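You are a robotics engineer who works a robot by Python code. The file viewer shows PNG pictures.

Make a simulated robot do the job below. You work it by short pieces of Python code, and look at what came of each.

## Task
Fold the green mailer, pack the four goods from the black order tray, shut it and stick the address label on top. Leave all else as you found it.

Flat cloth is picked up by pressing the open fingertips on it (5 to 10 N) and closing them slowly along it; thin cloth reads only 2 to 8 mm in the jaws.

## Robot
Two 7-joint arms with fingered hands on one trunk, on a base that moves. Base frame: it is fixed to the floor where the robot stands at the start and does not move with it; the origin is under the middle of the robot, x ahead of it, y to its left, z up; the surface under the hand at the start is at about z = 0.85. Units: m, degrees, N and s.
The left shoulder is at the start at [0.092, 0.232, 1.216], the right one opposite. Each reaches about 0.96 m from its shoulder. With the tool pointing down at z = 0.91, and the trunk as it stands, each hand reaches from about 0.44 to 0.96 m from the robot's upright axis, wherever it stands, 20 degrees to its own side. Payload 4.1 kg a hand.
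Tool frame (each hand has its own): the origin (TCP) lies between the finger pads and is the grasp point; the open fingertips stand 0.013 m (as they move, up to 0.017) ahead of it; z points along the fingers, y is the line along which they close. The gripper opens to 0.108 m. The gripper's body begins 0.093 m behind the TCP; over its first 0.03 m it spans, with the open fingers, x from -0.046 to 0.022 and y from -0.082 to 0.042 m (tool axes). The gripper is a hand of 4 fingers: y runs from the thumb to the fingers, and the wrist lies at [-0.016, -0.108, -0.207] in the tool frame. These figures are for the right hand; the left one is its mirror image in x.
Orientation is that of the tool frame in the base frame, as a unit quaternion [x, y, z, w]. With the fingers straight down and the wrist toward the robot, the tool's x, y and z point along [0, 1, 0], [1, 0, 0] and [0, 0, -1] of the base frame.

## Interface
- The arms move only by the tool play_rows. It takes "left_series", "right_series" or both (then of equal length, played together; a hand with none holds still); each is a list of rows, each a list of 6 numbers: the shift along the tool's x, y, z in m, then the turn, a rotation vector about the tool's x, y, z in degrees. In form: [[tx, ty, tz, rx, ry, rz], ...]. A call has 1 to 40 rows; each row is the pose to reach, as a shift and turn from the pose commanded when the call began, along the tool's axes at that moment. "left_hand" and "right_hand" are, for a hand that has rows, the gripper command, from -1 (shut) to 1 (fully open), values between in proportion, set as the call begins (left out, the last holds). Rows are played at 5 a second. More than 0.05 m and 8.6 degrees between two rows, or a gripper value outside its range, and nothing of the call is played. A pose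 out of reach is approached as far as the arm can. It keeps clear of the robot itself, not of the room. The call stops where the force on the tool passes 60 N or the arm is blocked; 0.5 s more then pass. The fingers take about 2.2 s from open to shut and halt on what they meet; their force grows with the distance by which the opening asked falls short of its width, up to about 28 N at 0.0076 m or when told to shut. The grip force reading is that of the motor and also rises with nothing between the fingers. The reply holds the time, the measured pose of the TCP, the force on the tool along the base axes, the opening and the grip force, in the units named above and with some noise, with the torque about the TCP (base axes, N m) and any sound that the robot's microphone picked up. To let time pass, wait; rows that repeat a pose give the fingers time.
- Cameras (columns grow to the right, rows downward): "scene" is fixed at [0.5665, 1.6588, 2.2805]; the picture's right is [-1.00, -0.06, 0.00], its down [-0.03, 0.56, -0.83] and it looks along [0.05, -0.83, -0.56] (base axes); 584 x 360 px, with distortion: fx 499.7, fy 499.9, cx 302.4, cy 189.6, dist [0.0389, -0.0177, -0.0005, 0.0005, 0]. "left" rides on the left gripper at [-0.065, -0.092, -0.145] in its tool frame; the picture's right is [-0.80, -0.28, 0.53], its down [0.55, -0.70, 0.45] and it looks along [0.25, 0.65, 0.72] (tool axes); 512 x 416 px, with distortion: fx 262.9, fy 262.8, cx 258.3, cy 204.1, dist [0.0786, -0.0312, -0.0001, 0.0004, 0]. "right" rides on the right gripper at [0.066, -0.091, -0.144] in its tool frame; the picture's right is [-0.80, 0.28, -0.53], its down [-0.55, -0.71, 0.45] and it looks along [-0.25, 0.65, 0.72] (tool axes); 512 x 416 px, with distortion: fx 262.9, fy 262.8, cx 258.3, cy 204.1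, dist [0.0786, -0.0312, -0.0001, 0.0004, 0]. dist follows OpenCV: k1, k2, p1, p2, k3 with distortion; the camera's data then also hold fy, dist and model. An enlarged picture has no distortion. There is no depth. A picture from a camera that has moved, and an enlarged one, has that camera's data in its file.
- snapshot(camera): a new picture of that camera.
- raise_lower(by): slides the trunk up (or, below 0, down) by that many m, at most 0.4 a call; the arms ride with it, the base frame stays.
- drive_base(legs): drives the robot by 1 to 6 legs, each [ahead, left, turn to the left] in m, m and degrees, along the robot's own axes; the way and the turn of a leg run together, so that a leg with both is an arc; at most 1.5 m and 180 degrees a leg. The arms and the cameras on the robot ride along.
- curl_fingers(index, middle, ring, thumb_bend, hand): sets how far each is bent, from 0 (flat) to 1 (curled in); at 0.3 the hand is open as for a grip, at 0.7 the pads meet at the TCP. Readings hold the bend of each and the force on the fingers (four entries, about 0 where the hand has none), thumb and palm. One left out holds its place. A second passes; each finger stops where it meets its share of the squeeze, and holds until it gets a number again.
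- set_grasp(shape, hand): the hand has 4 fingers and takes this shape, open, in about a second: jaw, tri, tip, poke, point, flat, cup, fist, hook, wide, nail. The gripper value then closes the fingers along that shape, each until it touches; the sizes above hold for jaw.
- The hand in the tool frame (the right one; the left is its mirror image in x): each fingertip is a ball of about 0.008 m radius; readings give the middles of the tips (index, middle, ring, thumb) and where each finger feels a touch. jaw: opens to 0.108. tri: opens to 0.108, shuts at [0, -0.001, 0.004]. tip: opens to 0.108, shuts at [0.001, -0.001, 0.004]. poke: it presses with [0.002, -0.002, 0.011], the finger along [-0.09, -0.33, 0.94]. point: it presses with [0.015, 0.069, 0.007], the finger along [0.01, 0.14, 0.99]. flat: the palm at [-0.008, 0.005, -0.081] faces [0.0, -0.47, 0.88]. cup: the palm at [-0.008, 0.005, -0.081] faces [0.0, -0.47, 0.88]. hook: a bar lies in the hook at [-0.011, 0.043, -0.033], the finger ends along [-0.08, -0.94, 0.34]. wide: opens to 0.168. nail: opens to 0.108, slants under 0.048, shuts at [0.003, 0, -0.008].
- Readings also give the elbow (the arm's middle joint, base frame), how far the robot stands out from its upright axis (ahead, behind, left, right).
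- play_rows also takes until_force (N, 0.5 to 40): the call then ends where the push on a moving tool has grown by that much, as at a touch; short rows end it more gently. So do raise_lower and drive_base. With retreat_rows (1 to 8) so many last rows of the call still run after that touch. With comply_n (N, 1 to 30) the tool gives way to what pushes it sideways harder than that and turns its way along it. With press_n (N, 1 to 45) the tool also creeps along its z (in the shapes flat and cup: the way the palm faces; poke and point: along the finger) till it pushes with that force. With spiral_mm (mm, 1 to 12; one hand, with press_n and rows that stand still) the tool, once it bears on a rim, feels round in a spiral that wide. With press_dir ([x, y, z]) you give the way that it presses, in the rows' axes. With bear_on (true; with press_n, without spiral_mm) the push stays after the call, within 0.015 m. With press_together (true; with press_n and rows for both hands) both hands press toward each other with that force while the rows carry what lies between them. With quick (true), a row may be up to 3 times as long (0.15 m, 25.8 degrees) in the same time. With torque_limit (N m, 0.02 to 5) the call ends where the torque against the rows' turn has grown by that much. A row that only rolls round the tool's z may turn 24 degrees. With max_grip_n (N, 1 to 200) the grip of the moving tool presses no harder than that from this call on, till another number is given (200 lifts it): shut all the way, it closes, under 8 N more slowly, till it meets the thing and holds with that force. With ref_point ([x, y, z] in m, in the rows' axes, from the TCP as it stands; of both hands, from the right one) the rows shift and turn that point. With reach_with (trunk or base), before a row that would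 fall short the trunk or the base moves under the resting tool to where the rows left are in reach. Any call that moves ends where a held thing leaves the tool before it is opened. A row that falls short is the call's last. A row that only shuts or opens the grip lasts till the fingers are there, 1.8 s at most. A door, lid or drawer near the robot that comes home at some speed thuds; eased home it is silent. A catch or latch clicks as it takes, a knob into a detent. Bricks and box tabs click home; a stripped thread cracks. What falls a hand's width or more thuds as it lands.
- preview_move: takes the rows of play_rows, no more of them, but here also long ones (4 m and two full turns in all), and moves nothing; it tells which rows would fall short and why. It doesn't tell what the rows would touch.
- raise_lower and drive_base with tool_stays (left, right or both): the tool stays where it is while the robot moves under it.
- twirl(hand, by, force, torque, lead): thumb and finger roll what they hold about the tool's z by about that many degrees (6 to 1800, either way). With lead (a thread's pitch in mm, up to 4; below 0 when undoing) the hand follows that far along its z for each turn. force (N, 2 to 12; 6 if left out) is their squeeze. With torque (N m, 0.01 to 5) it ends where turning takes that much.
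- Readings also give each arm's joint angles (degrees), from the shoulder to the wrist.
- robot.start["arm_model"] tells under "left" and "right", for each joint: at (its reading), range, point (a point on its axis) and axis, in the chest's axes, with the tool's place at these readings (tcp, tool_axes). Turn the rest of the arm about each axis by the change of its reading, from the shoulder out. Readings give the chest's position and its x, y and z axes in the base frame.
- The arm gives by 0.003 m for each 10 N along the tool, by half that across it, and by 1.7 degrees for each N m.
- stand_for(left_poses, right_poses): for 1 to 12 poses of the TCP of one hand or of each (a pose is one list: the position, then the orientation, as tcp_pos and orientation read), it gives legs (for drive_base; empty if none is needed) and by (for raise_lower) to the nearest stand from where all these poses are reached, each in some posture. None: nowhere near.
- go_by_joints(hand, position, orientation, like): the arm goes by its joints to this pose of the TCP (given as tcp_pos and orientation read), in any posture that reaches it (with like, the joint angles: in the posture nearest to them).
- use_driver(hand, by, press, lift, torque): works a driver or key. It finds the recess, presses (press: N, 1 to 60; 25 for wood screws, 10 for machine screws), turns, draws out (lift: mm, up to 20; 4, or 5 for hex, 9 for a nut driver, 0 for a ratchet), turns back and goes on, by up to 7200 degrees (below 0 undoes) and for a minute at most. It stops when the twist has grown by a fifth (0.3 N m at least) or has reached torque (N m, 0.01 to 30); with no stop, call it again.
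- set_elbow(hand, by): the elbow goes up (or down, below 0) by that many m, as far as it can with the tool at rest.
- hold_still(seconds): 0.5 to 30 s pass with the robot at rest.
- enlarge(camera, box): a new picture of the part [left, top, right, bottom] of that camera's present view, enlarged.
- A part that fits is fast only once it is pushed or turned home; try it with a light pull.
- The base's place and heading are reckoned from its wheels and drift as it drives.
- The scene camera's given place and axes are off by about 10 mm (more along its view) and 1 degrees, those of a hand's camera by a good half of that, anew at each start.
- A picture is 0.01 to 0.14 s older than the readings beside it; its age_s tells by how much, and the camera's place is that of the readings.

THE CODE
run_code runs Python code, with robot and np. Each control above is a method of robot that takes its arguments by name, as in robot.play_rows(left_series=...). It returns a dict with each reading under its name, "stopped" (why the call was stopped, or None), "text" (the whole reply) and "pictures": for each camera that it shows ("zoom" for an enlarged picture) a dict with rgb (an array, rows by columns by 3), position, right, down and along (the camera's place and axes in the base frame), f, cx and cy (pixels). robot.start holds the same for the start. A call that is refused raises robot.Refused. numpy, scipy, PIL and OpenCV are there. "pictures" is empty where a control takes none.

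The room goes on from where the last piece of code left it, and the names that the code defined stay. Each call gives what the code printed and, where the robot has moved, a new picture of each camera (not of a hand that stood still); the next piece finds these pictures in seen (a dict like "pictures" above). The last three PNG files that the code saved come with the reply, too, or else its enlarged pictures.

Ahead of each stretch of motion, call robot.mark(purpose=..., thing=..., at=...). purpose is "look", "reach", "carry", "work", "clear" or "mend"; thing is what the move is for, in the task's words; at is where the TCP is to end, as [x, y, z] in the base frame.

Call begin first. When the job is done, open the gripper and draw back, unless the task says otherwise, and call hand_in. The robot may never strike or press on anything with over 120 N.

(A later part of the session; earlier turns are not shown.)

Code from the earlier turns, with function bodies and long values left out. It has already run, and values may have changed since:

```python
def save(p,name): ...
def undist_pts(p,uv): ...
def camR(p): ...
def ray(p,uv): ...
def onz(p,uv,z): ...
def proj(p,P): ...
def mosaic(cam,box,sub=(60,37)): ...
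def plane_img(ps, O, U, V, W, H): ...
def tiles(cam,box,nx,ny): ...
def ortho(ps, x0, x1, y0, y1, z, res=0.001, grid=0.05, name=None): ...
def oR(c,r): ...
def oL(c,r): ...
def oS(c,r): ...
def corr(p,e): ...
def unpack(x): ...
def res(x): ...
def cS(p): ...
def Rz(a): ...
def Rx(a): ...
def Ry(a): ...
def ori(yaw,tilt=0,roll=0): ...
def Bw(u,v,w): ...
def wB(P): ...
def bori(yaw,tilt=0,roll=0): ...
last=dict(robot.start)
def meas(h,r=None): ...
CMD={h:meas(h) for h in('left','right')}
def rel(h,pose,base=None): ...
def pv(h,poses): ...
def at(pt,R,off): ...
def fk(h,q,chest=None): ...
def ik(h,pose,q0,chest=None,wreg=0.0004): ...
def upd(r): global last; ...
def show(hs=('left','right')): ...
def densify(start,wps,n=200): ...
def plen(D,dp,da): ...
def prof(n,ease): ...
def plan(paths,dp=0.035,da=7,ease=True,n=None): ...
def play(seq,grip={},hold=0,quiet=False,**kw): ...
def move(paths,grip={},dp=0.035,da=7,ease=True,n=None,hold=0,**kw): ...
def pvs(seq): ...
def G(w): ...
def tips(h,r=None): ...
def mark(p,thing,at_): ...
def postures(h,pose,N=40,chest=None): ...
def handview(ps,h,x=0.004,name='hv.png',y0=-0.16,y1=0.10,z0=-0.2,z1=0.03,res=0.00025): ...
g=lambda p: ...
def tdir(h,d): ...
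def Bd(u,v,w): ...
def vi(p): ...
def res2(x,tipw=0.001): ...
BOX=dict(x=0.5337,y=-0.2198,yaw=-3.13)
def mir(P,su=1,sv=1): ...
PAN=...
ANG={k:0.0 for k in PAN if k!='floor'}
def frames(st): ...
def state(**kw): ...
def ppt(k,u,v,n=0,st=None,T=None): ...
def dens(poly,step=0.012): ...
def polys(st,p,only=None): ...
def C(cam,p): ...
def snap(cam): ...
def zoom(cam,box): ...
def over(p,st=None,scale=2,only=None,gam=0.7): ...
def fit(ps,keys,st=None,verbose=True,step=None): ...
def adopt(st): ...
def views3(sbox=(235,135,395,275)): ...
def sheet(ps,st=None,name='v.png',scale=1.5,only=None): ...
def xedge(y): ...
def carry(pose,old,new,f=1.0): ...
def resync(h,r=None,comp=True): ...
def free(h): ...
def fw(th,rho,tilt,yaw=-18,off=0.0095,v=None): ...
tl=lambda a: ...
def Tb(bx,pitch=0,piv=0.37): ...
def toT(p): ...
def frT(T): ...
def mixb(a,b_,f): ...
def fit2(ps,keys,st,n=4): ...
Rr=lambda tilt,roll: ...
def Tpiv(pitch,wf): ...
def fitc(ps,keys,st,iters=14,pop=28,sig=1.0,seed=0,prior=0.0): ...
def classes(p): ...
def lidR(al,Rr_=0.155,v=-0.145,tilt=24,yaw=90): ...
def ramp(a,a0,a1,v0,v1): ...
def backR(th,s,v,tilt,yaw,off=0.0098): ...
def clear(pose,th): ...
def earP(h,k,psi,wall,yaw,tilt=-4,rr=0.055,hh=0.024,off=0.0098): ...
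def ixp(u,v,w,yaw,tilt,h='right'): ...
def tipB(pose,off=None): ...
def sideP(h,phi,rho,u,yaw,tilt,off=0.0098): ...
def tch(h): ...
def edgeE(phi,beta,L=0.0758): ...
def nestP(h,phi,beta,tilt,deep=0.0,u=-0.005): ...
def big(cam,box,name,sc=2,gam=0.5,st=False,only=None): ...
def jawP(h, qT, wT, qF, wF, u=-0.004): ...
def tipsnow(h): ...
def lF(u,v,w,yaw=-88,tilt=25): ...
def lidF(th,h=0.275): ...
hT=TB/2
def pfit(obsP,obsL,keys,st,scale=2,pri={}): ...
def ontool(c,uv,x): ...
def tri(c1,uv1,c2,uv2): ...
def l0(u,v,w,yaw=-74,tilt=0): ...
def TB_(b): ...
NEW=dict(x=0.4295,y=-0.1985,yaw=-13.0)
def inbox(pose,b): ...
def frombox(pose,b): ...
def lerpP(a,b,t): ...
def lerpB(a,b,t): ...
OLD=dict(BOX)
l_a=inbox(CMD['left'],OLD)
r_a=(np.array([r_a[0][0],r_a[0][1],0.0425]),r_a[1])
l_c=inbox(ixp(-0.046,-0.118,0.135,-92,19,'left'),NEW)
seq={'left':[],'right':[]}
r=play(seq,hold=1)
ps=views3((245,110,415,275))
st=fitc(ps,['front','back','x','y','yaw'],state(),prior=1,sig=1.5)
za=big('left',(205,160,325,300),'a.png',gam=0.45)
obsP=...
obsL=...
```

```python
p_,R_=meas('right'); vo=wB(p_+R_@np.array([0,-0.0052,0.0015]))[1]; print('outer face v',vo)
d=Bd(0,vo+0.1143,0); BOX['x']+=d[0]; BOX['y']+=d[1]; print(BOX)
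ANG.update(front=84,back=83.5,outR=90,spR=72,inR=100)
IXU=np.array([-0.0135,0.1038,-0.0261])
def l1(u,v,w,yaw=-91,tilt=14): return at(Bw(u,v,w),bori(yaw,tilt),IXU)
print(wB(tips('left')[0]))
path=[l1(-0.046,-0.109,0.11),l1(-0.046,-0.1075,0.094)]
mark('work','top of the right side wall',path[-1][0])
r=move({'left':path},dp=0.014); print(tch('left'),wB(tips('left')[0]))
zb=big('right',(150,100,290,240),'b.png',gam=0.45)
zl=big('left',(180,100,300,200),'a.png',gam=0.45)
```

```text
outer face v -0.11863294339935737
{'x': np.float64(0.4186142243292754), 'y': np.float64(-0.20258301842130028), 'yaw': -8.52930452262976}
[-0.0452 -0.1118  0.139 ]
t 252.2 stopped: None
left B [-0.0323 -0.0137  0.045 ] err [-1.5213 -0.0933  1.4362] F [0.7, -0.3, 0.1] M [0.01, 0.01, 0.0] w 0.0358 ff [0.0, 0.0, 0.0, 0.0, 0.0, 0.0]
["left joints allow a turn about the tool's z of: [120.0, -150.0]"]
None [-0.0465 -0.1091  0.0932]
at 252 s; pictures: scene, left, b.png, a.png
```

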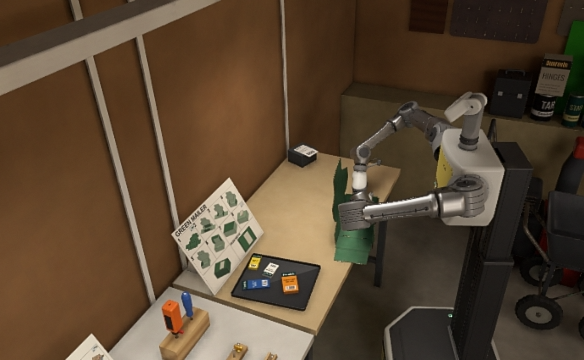

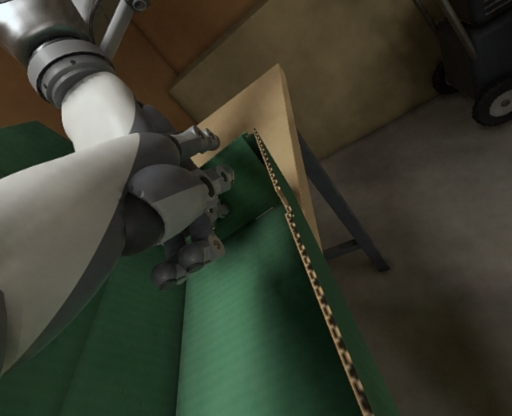

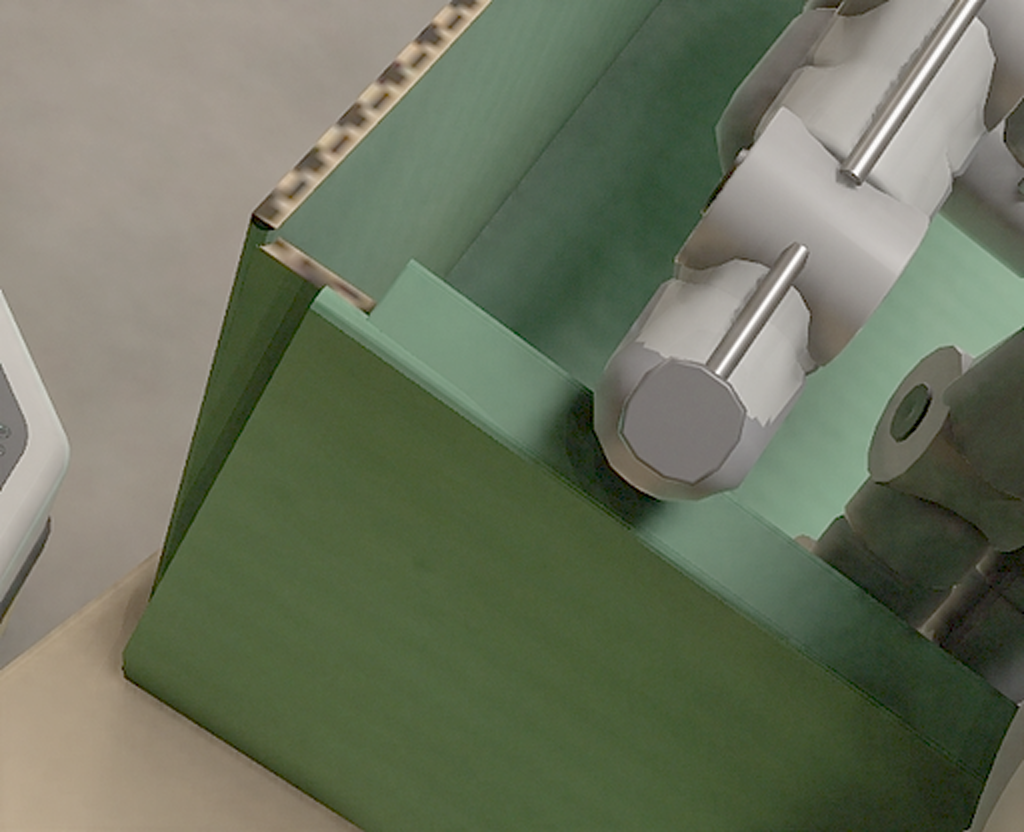

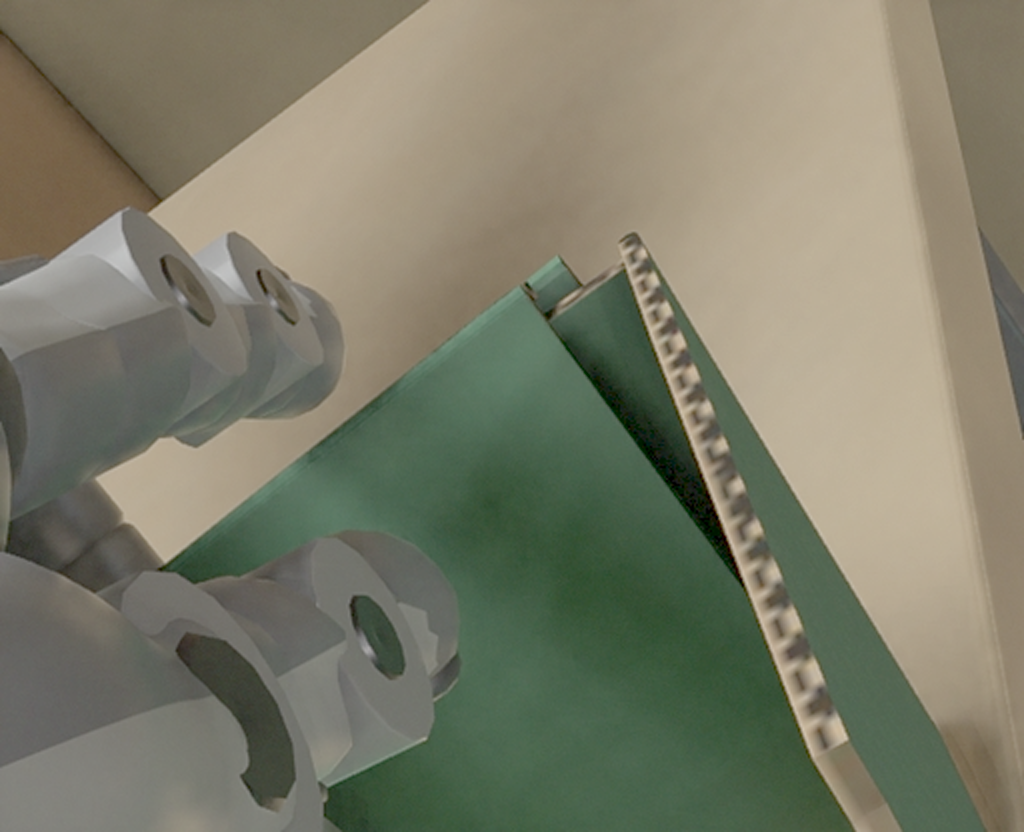

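```python
p0,R0_=CMD['left']
seq={'left':[(p0+Bd(0,v,w),R0_) for v,w in [(0.001,-0.004),(0.002,-0.010),(0.0025,-0.017),(0.003,-0.024),(0.003,-0.030),(0.003,-0.034)]]}
r=play(seq); print(tch('left'),wB(tips('left')[0]),last['left_fingertips'][0]); show(['right'])
zb=big('right',(150,100,290,240),'b.png',gam=0.45)
zl=big('left',(180,80,300,180),'a.png',gam=0.45)
```

```text
t 253.9 stopped: None
left B [-0.031  -0.0115  0.0163] err [-0.3663 -1.1602  6.7362] F [-0.5, 0.6, 14.2] M [-1.27, 0.4, -0.01] w 0.0472 ff [12.8, 0.1, 0.1, 0.0, 0.0, 0.0]
["left joints allow a turn about the tool's z of: [120.0, -150.0]"]
[[-0.0131, 0.109, -0.0396], None, None, None] [-0.0454 -0.1101  0.0867] [-0.0129, 0.1139, -0.0418]
right B [ 0.0018 -0.1088  0.0425] err [ 1.5002 -1.3691  0.    ] F [0.9, -0.4, 1.5] M [0.03, -0.05, 0.09] w 0.0169 ff [11.5, 4.6, 4.1, 0.1, 20.7, 0.1]
at 254 s; pictures: scene, left, b.png, a.png
```

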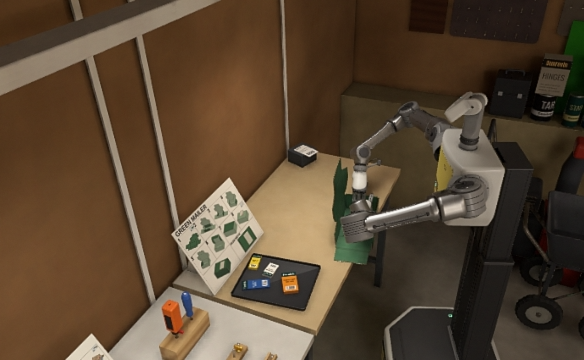

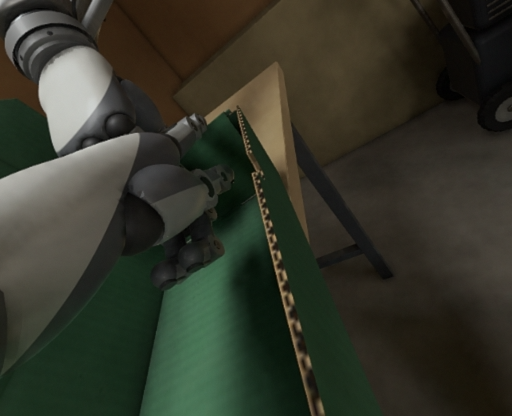

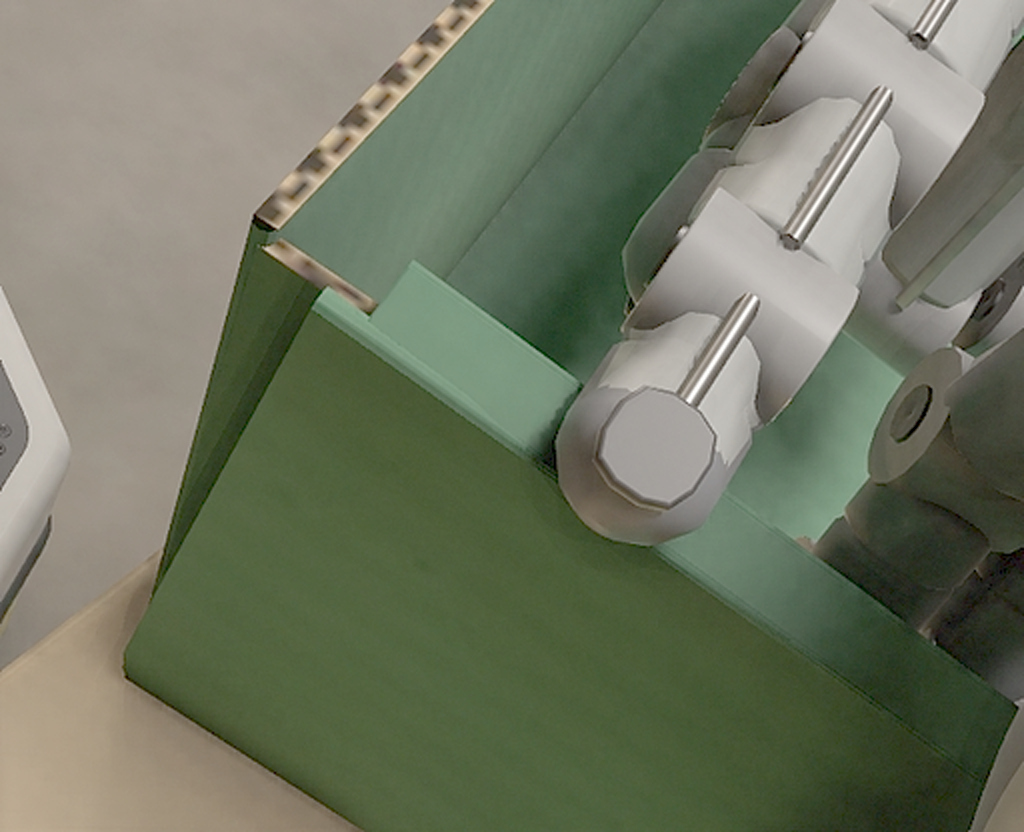

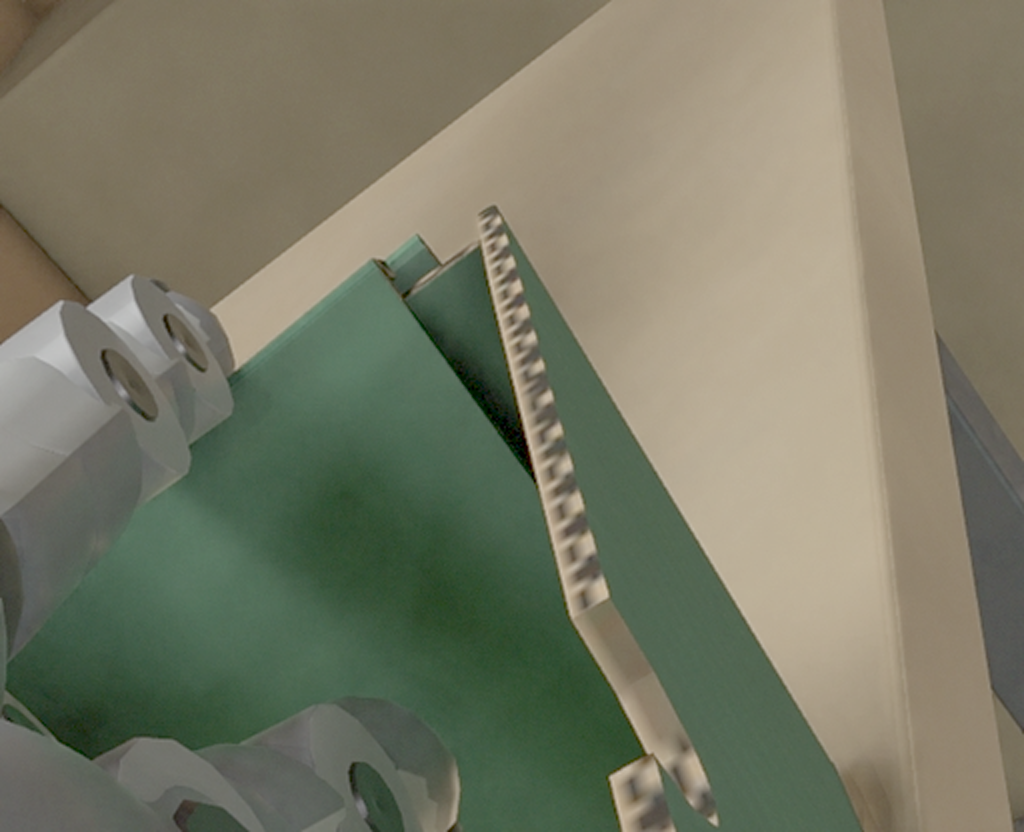

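```python
p0,R0_=CMD['left']; pr,Rr=CMD['right']
seq={'left':[(p0+Bd(0,v,w),R0_) for v,w in [(0.0003,-0.003),(0.0006,-0.008),(0.001,-0.014),(0.0015,-0.020),(0.002,-0.025),(0.002,-0.028),(0.002,-0.028)]],
     'right':[(pr+Bd(0,v,0),Rr) for v in (0.001,0.002,0.0025,0.0025,0.0025,0.0025,0.0025)]}
r=play(seq,grip={'right':G(0.022)}); print(tch('left'),wB(tips('left')[0]),last['left_fingertips'][0],tch('right'),last['right_fingertips'])
zb=big('right',(150,100,290,240),'b.png',gam=0.45)
zl=big('left',(180,70,300,170),'a.png',gam=0.45)
ps=views3((245,110,415,275))
st=fitc(ps,['front','back','x','y','yaw'],state(),prior=2,sig=0.7)
sheet(ps,False,'v.png')
```

```text
t 255.8 stopped: None
left B [-0.0315 -0.0096 -0.0051] err [-0.8629 -1.138  13.3362] F [-0.9, 0.4, 26.7] M [-2.46, 0.72, -0.07] w 0.0588 ff [26.6, 0.0, 0.0, 0.0, 0.0, 0.1]
right B [ 0.0003 -0.1051  0.0415] err [ 0.1294  0.0585 -1.    ] F [-0.9, -4.3, 0.5] M [0.01, 0.0, -0.01] w 0.0226 ff [2.3, 0.6, 0.0, 0.0, 7.9, 0.0]
["left joints allow a turn about the tool's z of: [120.0, -120.0]", "right joints allow a turn about the tool's z of: [30.0, -350.0]"]
[[-0.0119, 0.1175, -0.0561], None, None, None] [-0.0458 -0.1074  0.0879] [-0.0132, 0.1215, -0.0591] [[0.0079, 0.0105, 0.0041], [-0.0093, 0.0096, 0.0041], None, [-0.0008, -0.0077, 0.0006]] [[0.0078, 0.0158, 0.0033], [-0.0095, 0.0159, 0.0024], [-0.0277, 0.0149, -0.0003], [-0.0001, -0.0125, 0.0006]]
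{'front': 83.6, 'back': 83.7, 'x': 0.4245, 'y': -0.1985, 'yaw': -9.3} -65807
at 256 s; pictures: scene, right, left, b.png, a.png, v.png
```

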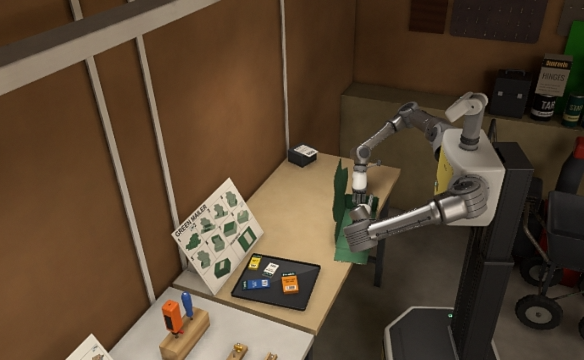

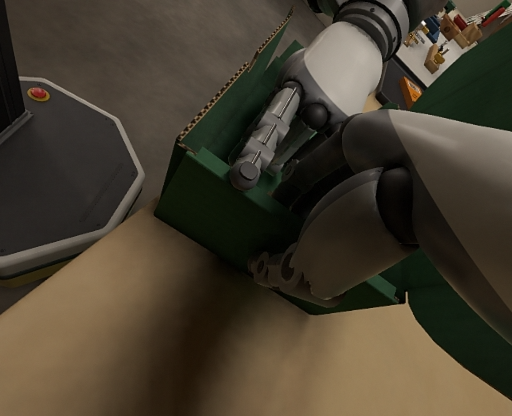

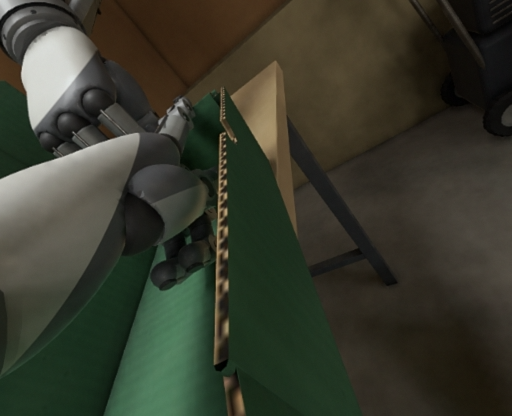

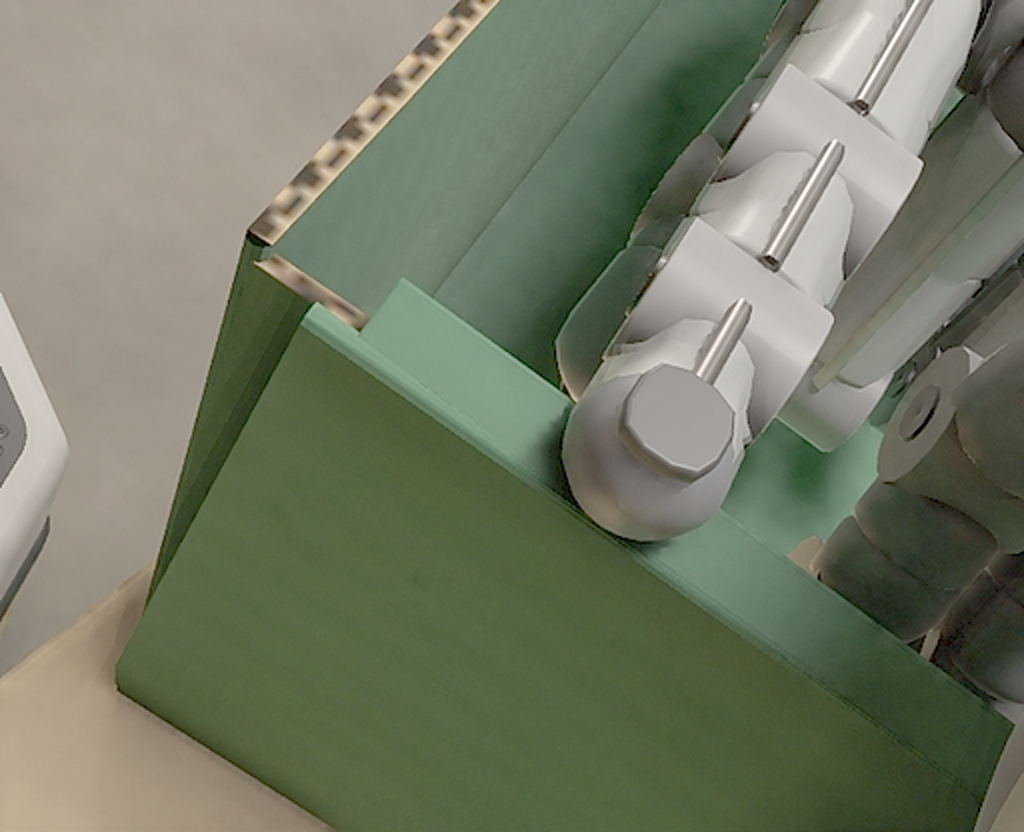

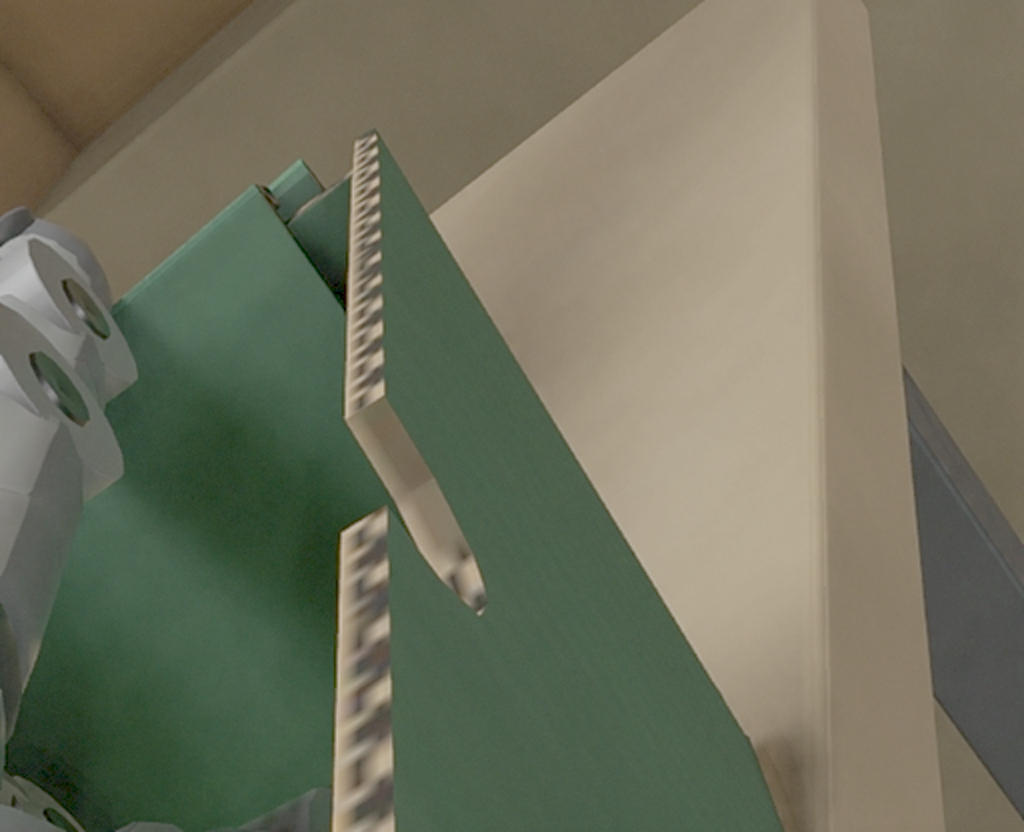

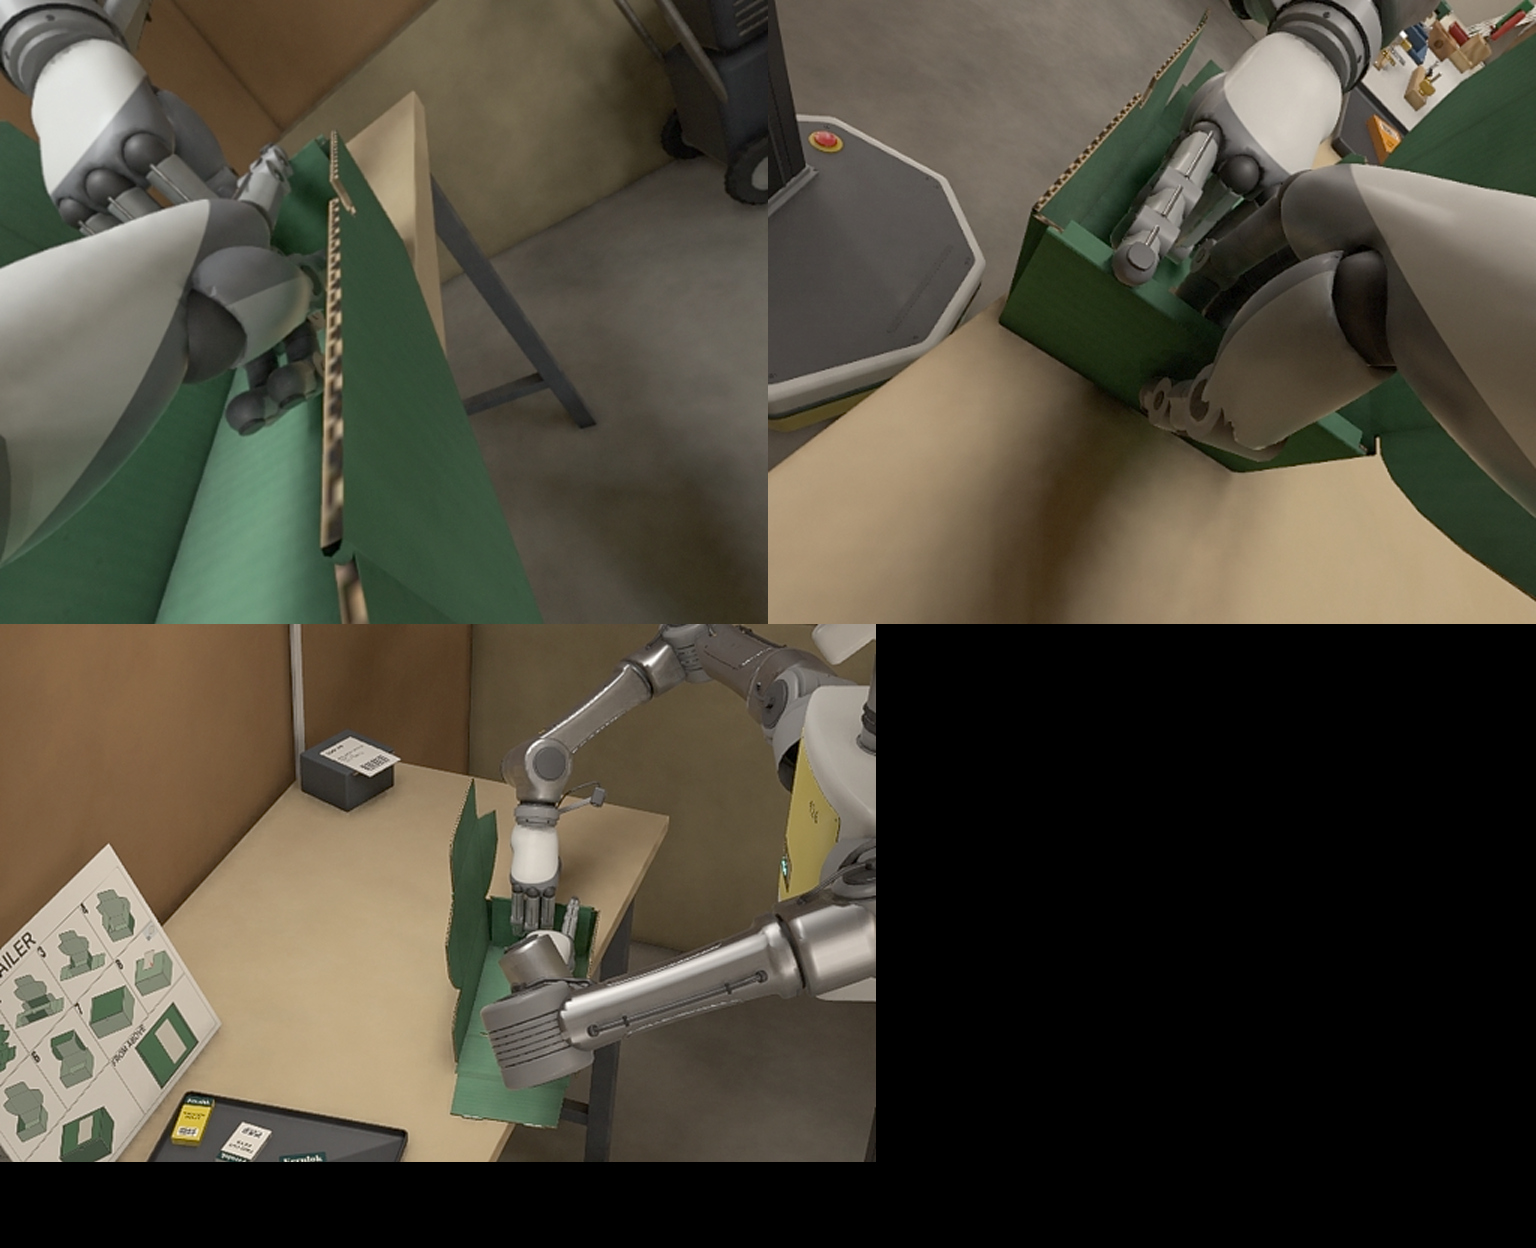

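```python
import inspect
from PIL import Image
ps={c:snap(c) for c in ['left','right']}
z=zoom('scene',[245,110,415,275])
ims=[Image.fromarray(ps['left']['rgb']).resize((1024,832),Image.LANCZOS),Image.fromarray(ps['right']['rgb']).resize((1024,832),Image.LANCZOS)]
ims[0].save('a.png'); ims[1].save('b.png'); Image.fromarray(z['rgb']).save('c.png')
```

```text
at 256 s; pictures: a.png, b.png, c.png
```

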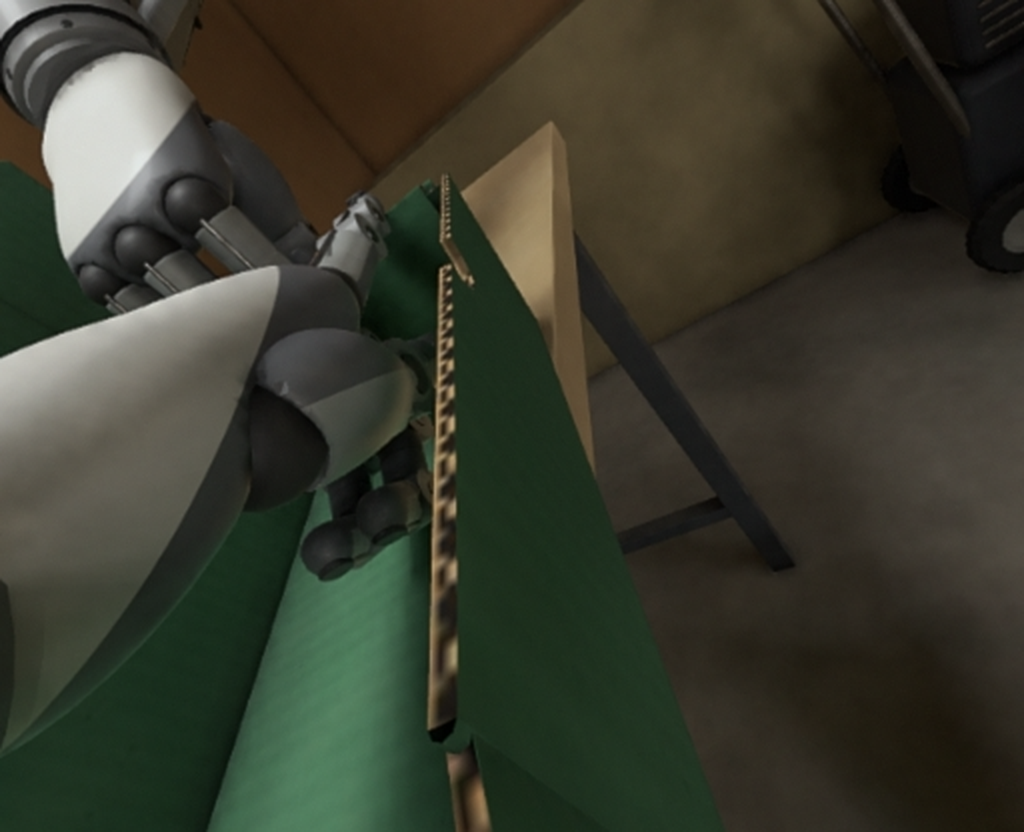

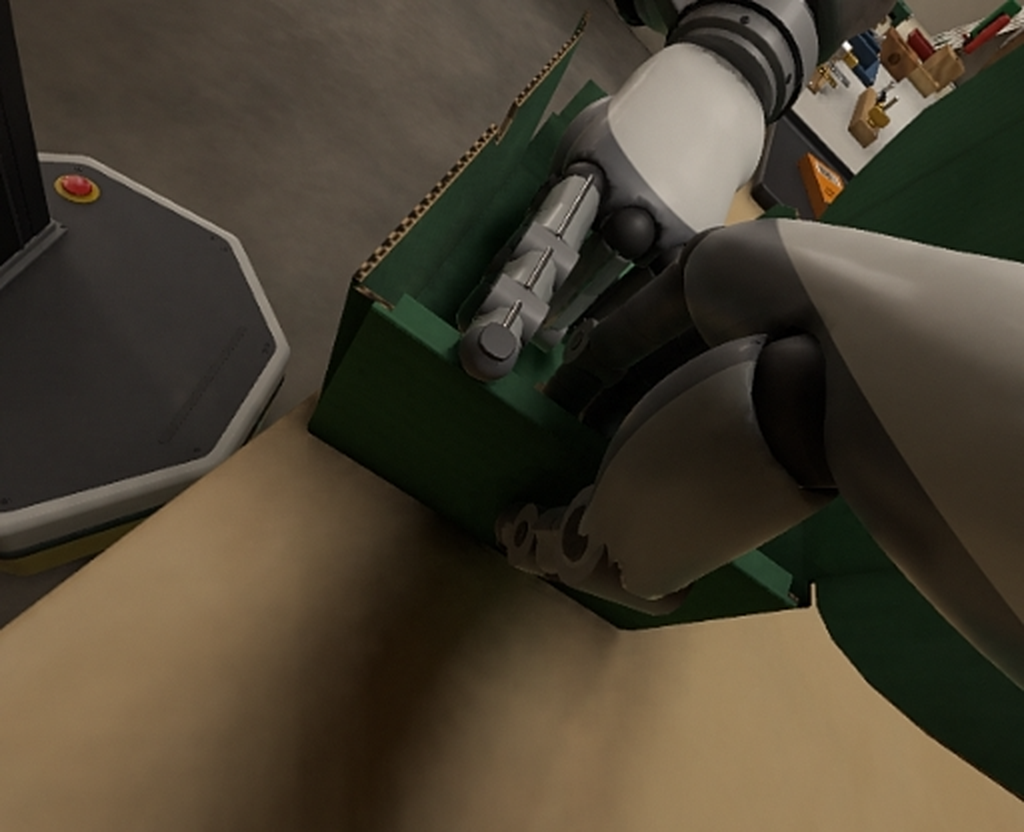

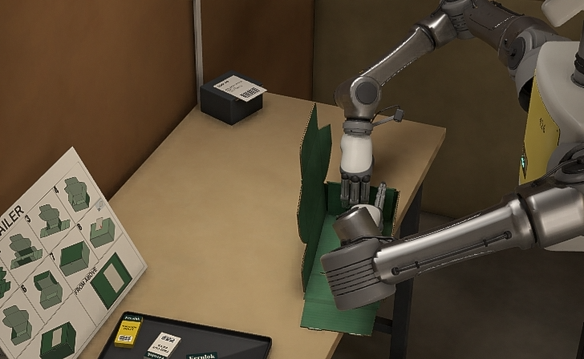

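```python
z1=big('right',[160,120,260,200],'a.png',2,0.55)
z2=big('right',[350,255,430,320],'b.png',2,0.55)
z3=big('left',[180,75,250,150],'c.png',2,0.55)
show()
print(tips('left')[0], wB(tips('left')[0]), [np.round(wB(t),4) for t in tips('right')])
```

```text
left B [-0.0315 -0.0096 -0.0051] err [-0.8629 -1.138  13.3362] F [-0.9, 0.4, 26.7] M [-2.46, 0.72, -0.07] w 0.0588 ff [26.6, 0.0, 0.0, 0.0, 0.0, 0.1]
right B [ 0.0003 -0.1051  0.0415] err [ 0.1294  0.0585 -1.    ] F [-0.9, -4.3, 0.5] M [0.01, 0.0, -0.01] w 0.0226 ff [2.3, 0.6, 0.0, 0.0, 7.9, 0.0]
[ 0.3574 -0.302   0.9374] [-0.0458 -0.1074  0.0879] [array([-0.0078, -0.0896,  0.0376]), array([ 0.0095, -0.0892,  0.0384]), array([ 0.0278, -0.0898,  0.041 ]), array([ 0.0006, -0.1176,  0.0414])]
at 256 s; pictures: a.png, b.png, c.png
```

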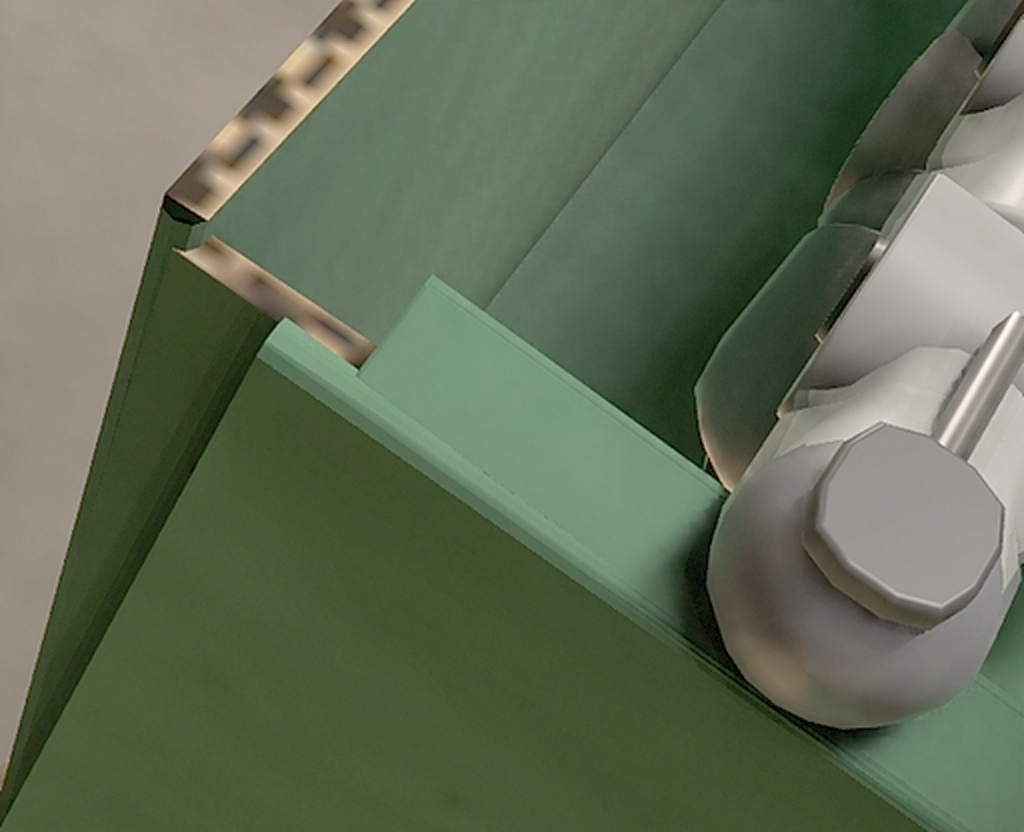

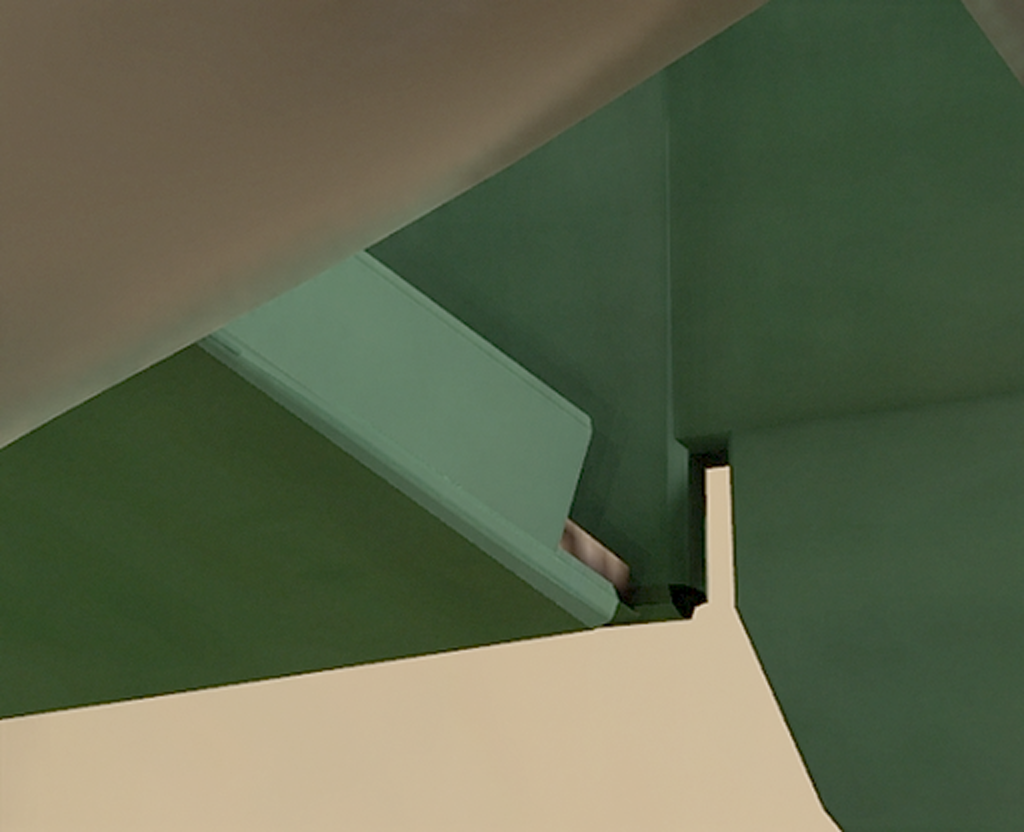

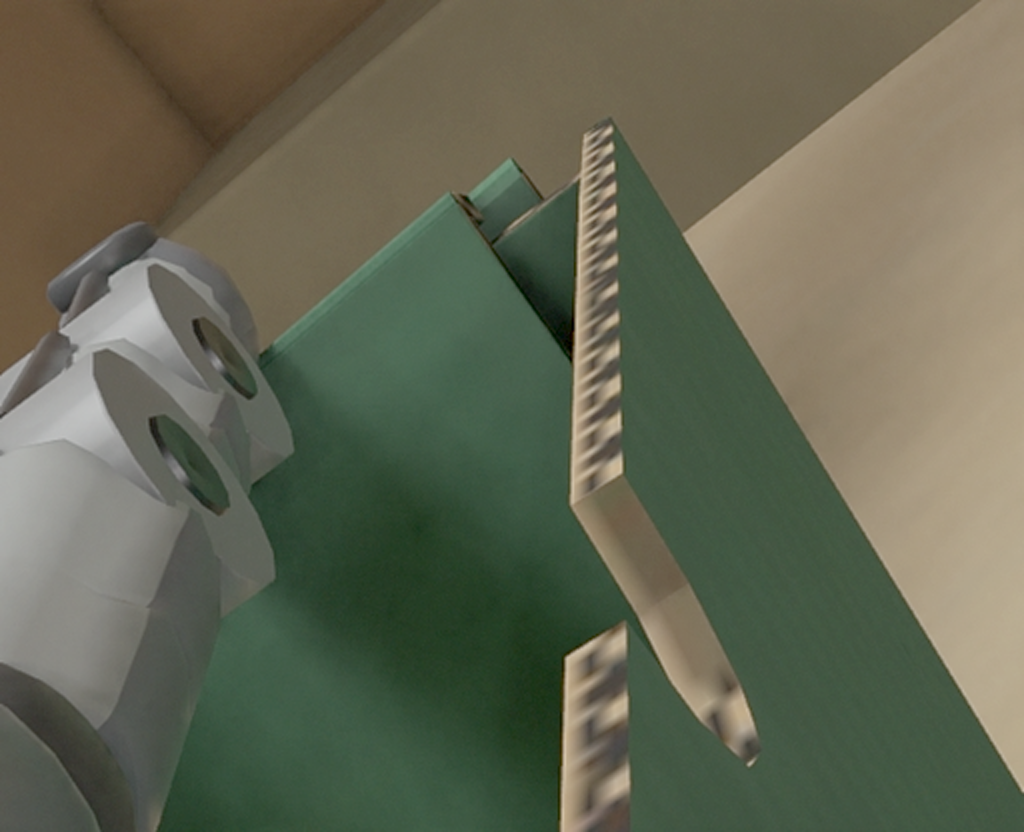

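```python
print(PAN['spR'],PAN['inR'],PAN['outR'])
# spine end-edge directions in the pictures
for sp in [60,72,80,90,100]:
    st=state(spR=sp,inR=170-sp)
    T=frames(st)
    for zc,uu,nm in [(z1,-0.070,'front'),(z2,0.070,'back')]:
        a=ppt('spR',uu,-0.1928,-0.00135,T=T); b=ppt('spR',uu,-0.1995,-0.00135,T=T)
        q=proj(zc,[a,b])*2; d=q[1]-q[0]
        print(sp,nm,np.round(q).tolist(),'ang',round(np.degrees(np.arctan2(-d[1],d[0])),1),'len',round(np.linalg.norm(d)))
print('obs front',np.degrees(np.arctan2(372-277,432-360)),np.hypot(372-277,432-360))
print('obs back',np.degrees(np.arctan2(548-425,592-560)),np.hypot(548-425,592-560))
```

```text
('outR', ((0, -0.1928), (-1, 0)), [(-0.0718, -0.1928), (0.0718, -0.1928), (0.0715, -0.1995), (-0.0715, -0.1995)]) ('spR', ((0, -0.1995), (-1, 0)), [(-0.0715, -0.1995), (0.0715, -0.1995), (0.0683, -0.2753), (0.0545, -0.2753), (0.052, -0.2785), (0.0265, -0.2785), (0.024, -0.2753), (-0.024, -0.2753), (-0.0265, -0.2785), (-0.052, -0.2785), (-0.0545, -0.2753), (-0.0683, -0.2753)]) ('floor', ((0, -0.113), (-1, 0)), [(-0.0755, -0.113), (0.0755, -0.113), (0.0755, -0.1928), (-0.0755, -0.1928)])
60 front [[303.0, 428.0], [384.0, 314.0]] ang 54.8 len 139
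60 back [[509.0, 552.0], [572.0, 427.0]] ang 63.2 len 140
72 front [[307.0, 423.0], [383.0, 318.0]] ang 54.0 len 130
72 back [[511.0, 547.0], [551.0, 416.0]] ang 73.3 len 137
80 front [[309.0, 420.0], [381.0, 323.0]] ang 53.4 len 121
80 back [[512.0, 543.0], [535.0, 411.0]] ang 80.2 len 134
90 front [[311.0, 417.0], [376.0, 332.0]] ang 52.6 len 107
90 back [[512.0, 538.0], [514.0, 410.0]] ang 89.3 len 129
100 front [[314.0, 414.0], [369.0, 344.0]] ang 51.4 len 89
100 back [[512.0, 534.0], [493.0, 412.0]] ang 99.0 len 124
obs front 52.84170321510307 119.20151005754919
obs back 75.41705767051592 127.09445306542689
at 256 s; pictures: none, as the robot has not moved
```

```python
pR=(CMD['right'][0]+Bd(0,-0.0035,0),CMD['right'][1])
mark('work','right inner wall of the green mailer',pR[0])
r=move({'right':[pR]},grip={'right':-1},n=4,hold=3)
print(r['text'])
show()
print([np.round(wB(t),4) for t in tips('right')], wB(tips('left')[0]))
z2=big('right',[350,255,430,320],'b.png',2,0.55)
z3=big('left',[150,75,290,260],'c.png',2,0.55)
```

```text
t 258.6 stopped: None
right B [ 0.0004 -0.1079  0.0412] err [ 0.3485  0.8198 -1.3   ] F [-0.8, 2.9, 0.6] M [0.08, 0.03, 0.13] w 0.0155 ff [12.5, 7.3, 4.2, 0.0, 21.6, 0.1]
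["right joints allow a turn about the tool's z of: [30.0, -340.0]"]
time: 258.6
left_tcp_pos: [0.386, -0.207, 0.8446]
left_orientation: [0.985, -0.08, -0.014, 0.152]
left_force: [0.1, -1.4, 26.4]
left_mean force: [-0.19, -0.79, 26.1]
left_moment: [-2.31, 0.72, 0.03]
left_grip_width: 0.0588
left_finger_force: 13.2
left_shape: fingers
left_bend: [0.0, 0.93, 0.93, 0.31]
left_finger forces: [25.9, 0.0, 0.0, 0.1, 0.1, 0.1]
left_fingertips: [[-0.0132, 0.1215, -0.0591], [0.0112, -0.0144, -0.0496], [0.0267, -0.0164, -0.054], [-0.0143, 0.0537, -0.03]]
left_touch: [[-0.0128, 0.118, -0.0565], -, -, -]
left_joint angles: [70.0, 19.4, -108.8, 100.3, 10.0, -7.3, 55.1]
left_elbow: [0.4482, 0.2612, 1.1511]
right_tcp_pos: [0.403, -0.3093, 0.8907]
right_orientation: [0.065, 0.998, -0.019, -0.005]
right_force: [-0.8, 2.9, 0.6]
right_mean force: [0.03, 0.86, 0.09]
right_moment: [0.08, 0.03, 0.13]
right_grip_width: 0.0155
right_finger_force: 28.1
right_shape: jaw
right_bend: [0.66, 0.66, 0.66, 0.65]
right_finger forces: [12.5, 7.3, 4.2, 0.0, 21.6, 0.1]
right_fingertips: [[0.0085, 0.0154, 0.0037], [-0.0105, 0.0149, 0.0027], [-0.0266, 0.0121, -0.0003], [0.0009, -0.0094, 0.0007]]
right_touch: [[0.0086, 0.0099, 0.0039], [-0.0092, 0.0095, 0.0044], [-0.0267, 0.0077, 0.0009], [0.0013, -0.0051, 0.0013]]
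right_joint angles: [18.6, 80.3, -46.0, 110.1, -73.8, 48.3, 112.6]
right_elbow: [0.1605, -0.609, 1.2077]
right joints allow a turn about the tool's z of: [30.0, -340.0]
trunk travel left (down, up): [-0.782, 0.158]
robot x, y, heading: [-0.0019, -0.0008, -0.2]
stands out: [0.524, 0.289, 0.331, 0.68]
chest position: [0.0018, -0.0015, 1.2751]
chest axes: [[1.0, 0.0001, -0.0017], [-0.0001, 1.0, 0.0005], [0.0017, -0.0005, 1.0]]
left B [-0.0316 -0.0092 -0.0049] err [-0.8629 -0.738  13.5362] F [0.1, -1.4, 26.4] M [-2.31, 0.72, 0.03] w 0.0588 ff [25.9, 0.0, 0.0, 0.1, 0.1, 0.1]
right B [ 0.0004 -0.1079  0.0412] err [ 0.3485  0.8198 -1.3   ] F [-0.8, 2.9, 0.6] M [0.08, 0.03, 0.13] w 0.0155 ff [12.5, 7.3, 4.2, 0.0, 21.6, 0.1]
[array([-0.0084, -0.0928,  0.037 ]), array([ 0.0106, -0.0929,  0.0378]), array([ 0.0268, -0.0953,  0.0408]), array([-0.0003, -0.1173,  0.0409])] [-0.0458 -0.107   0.0881]
at 259 s; pictures: scene, right, b.png, c.png
```

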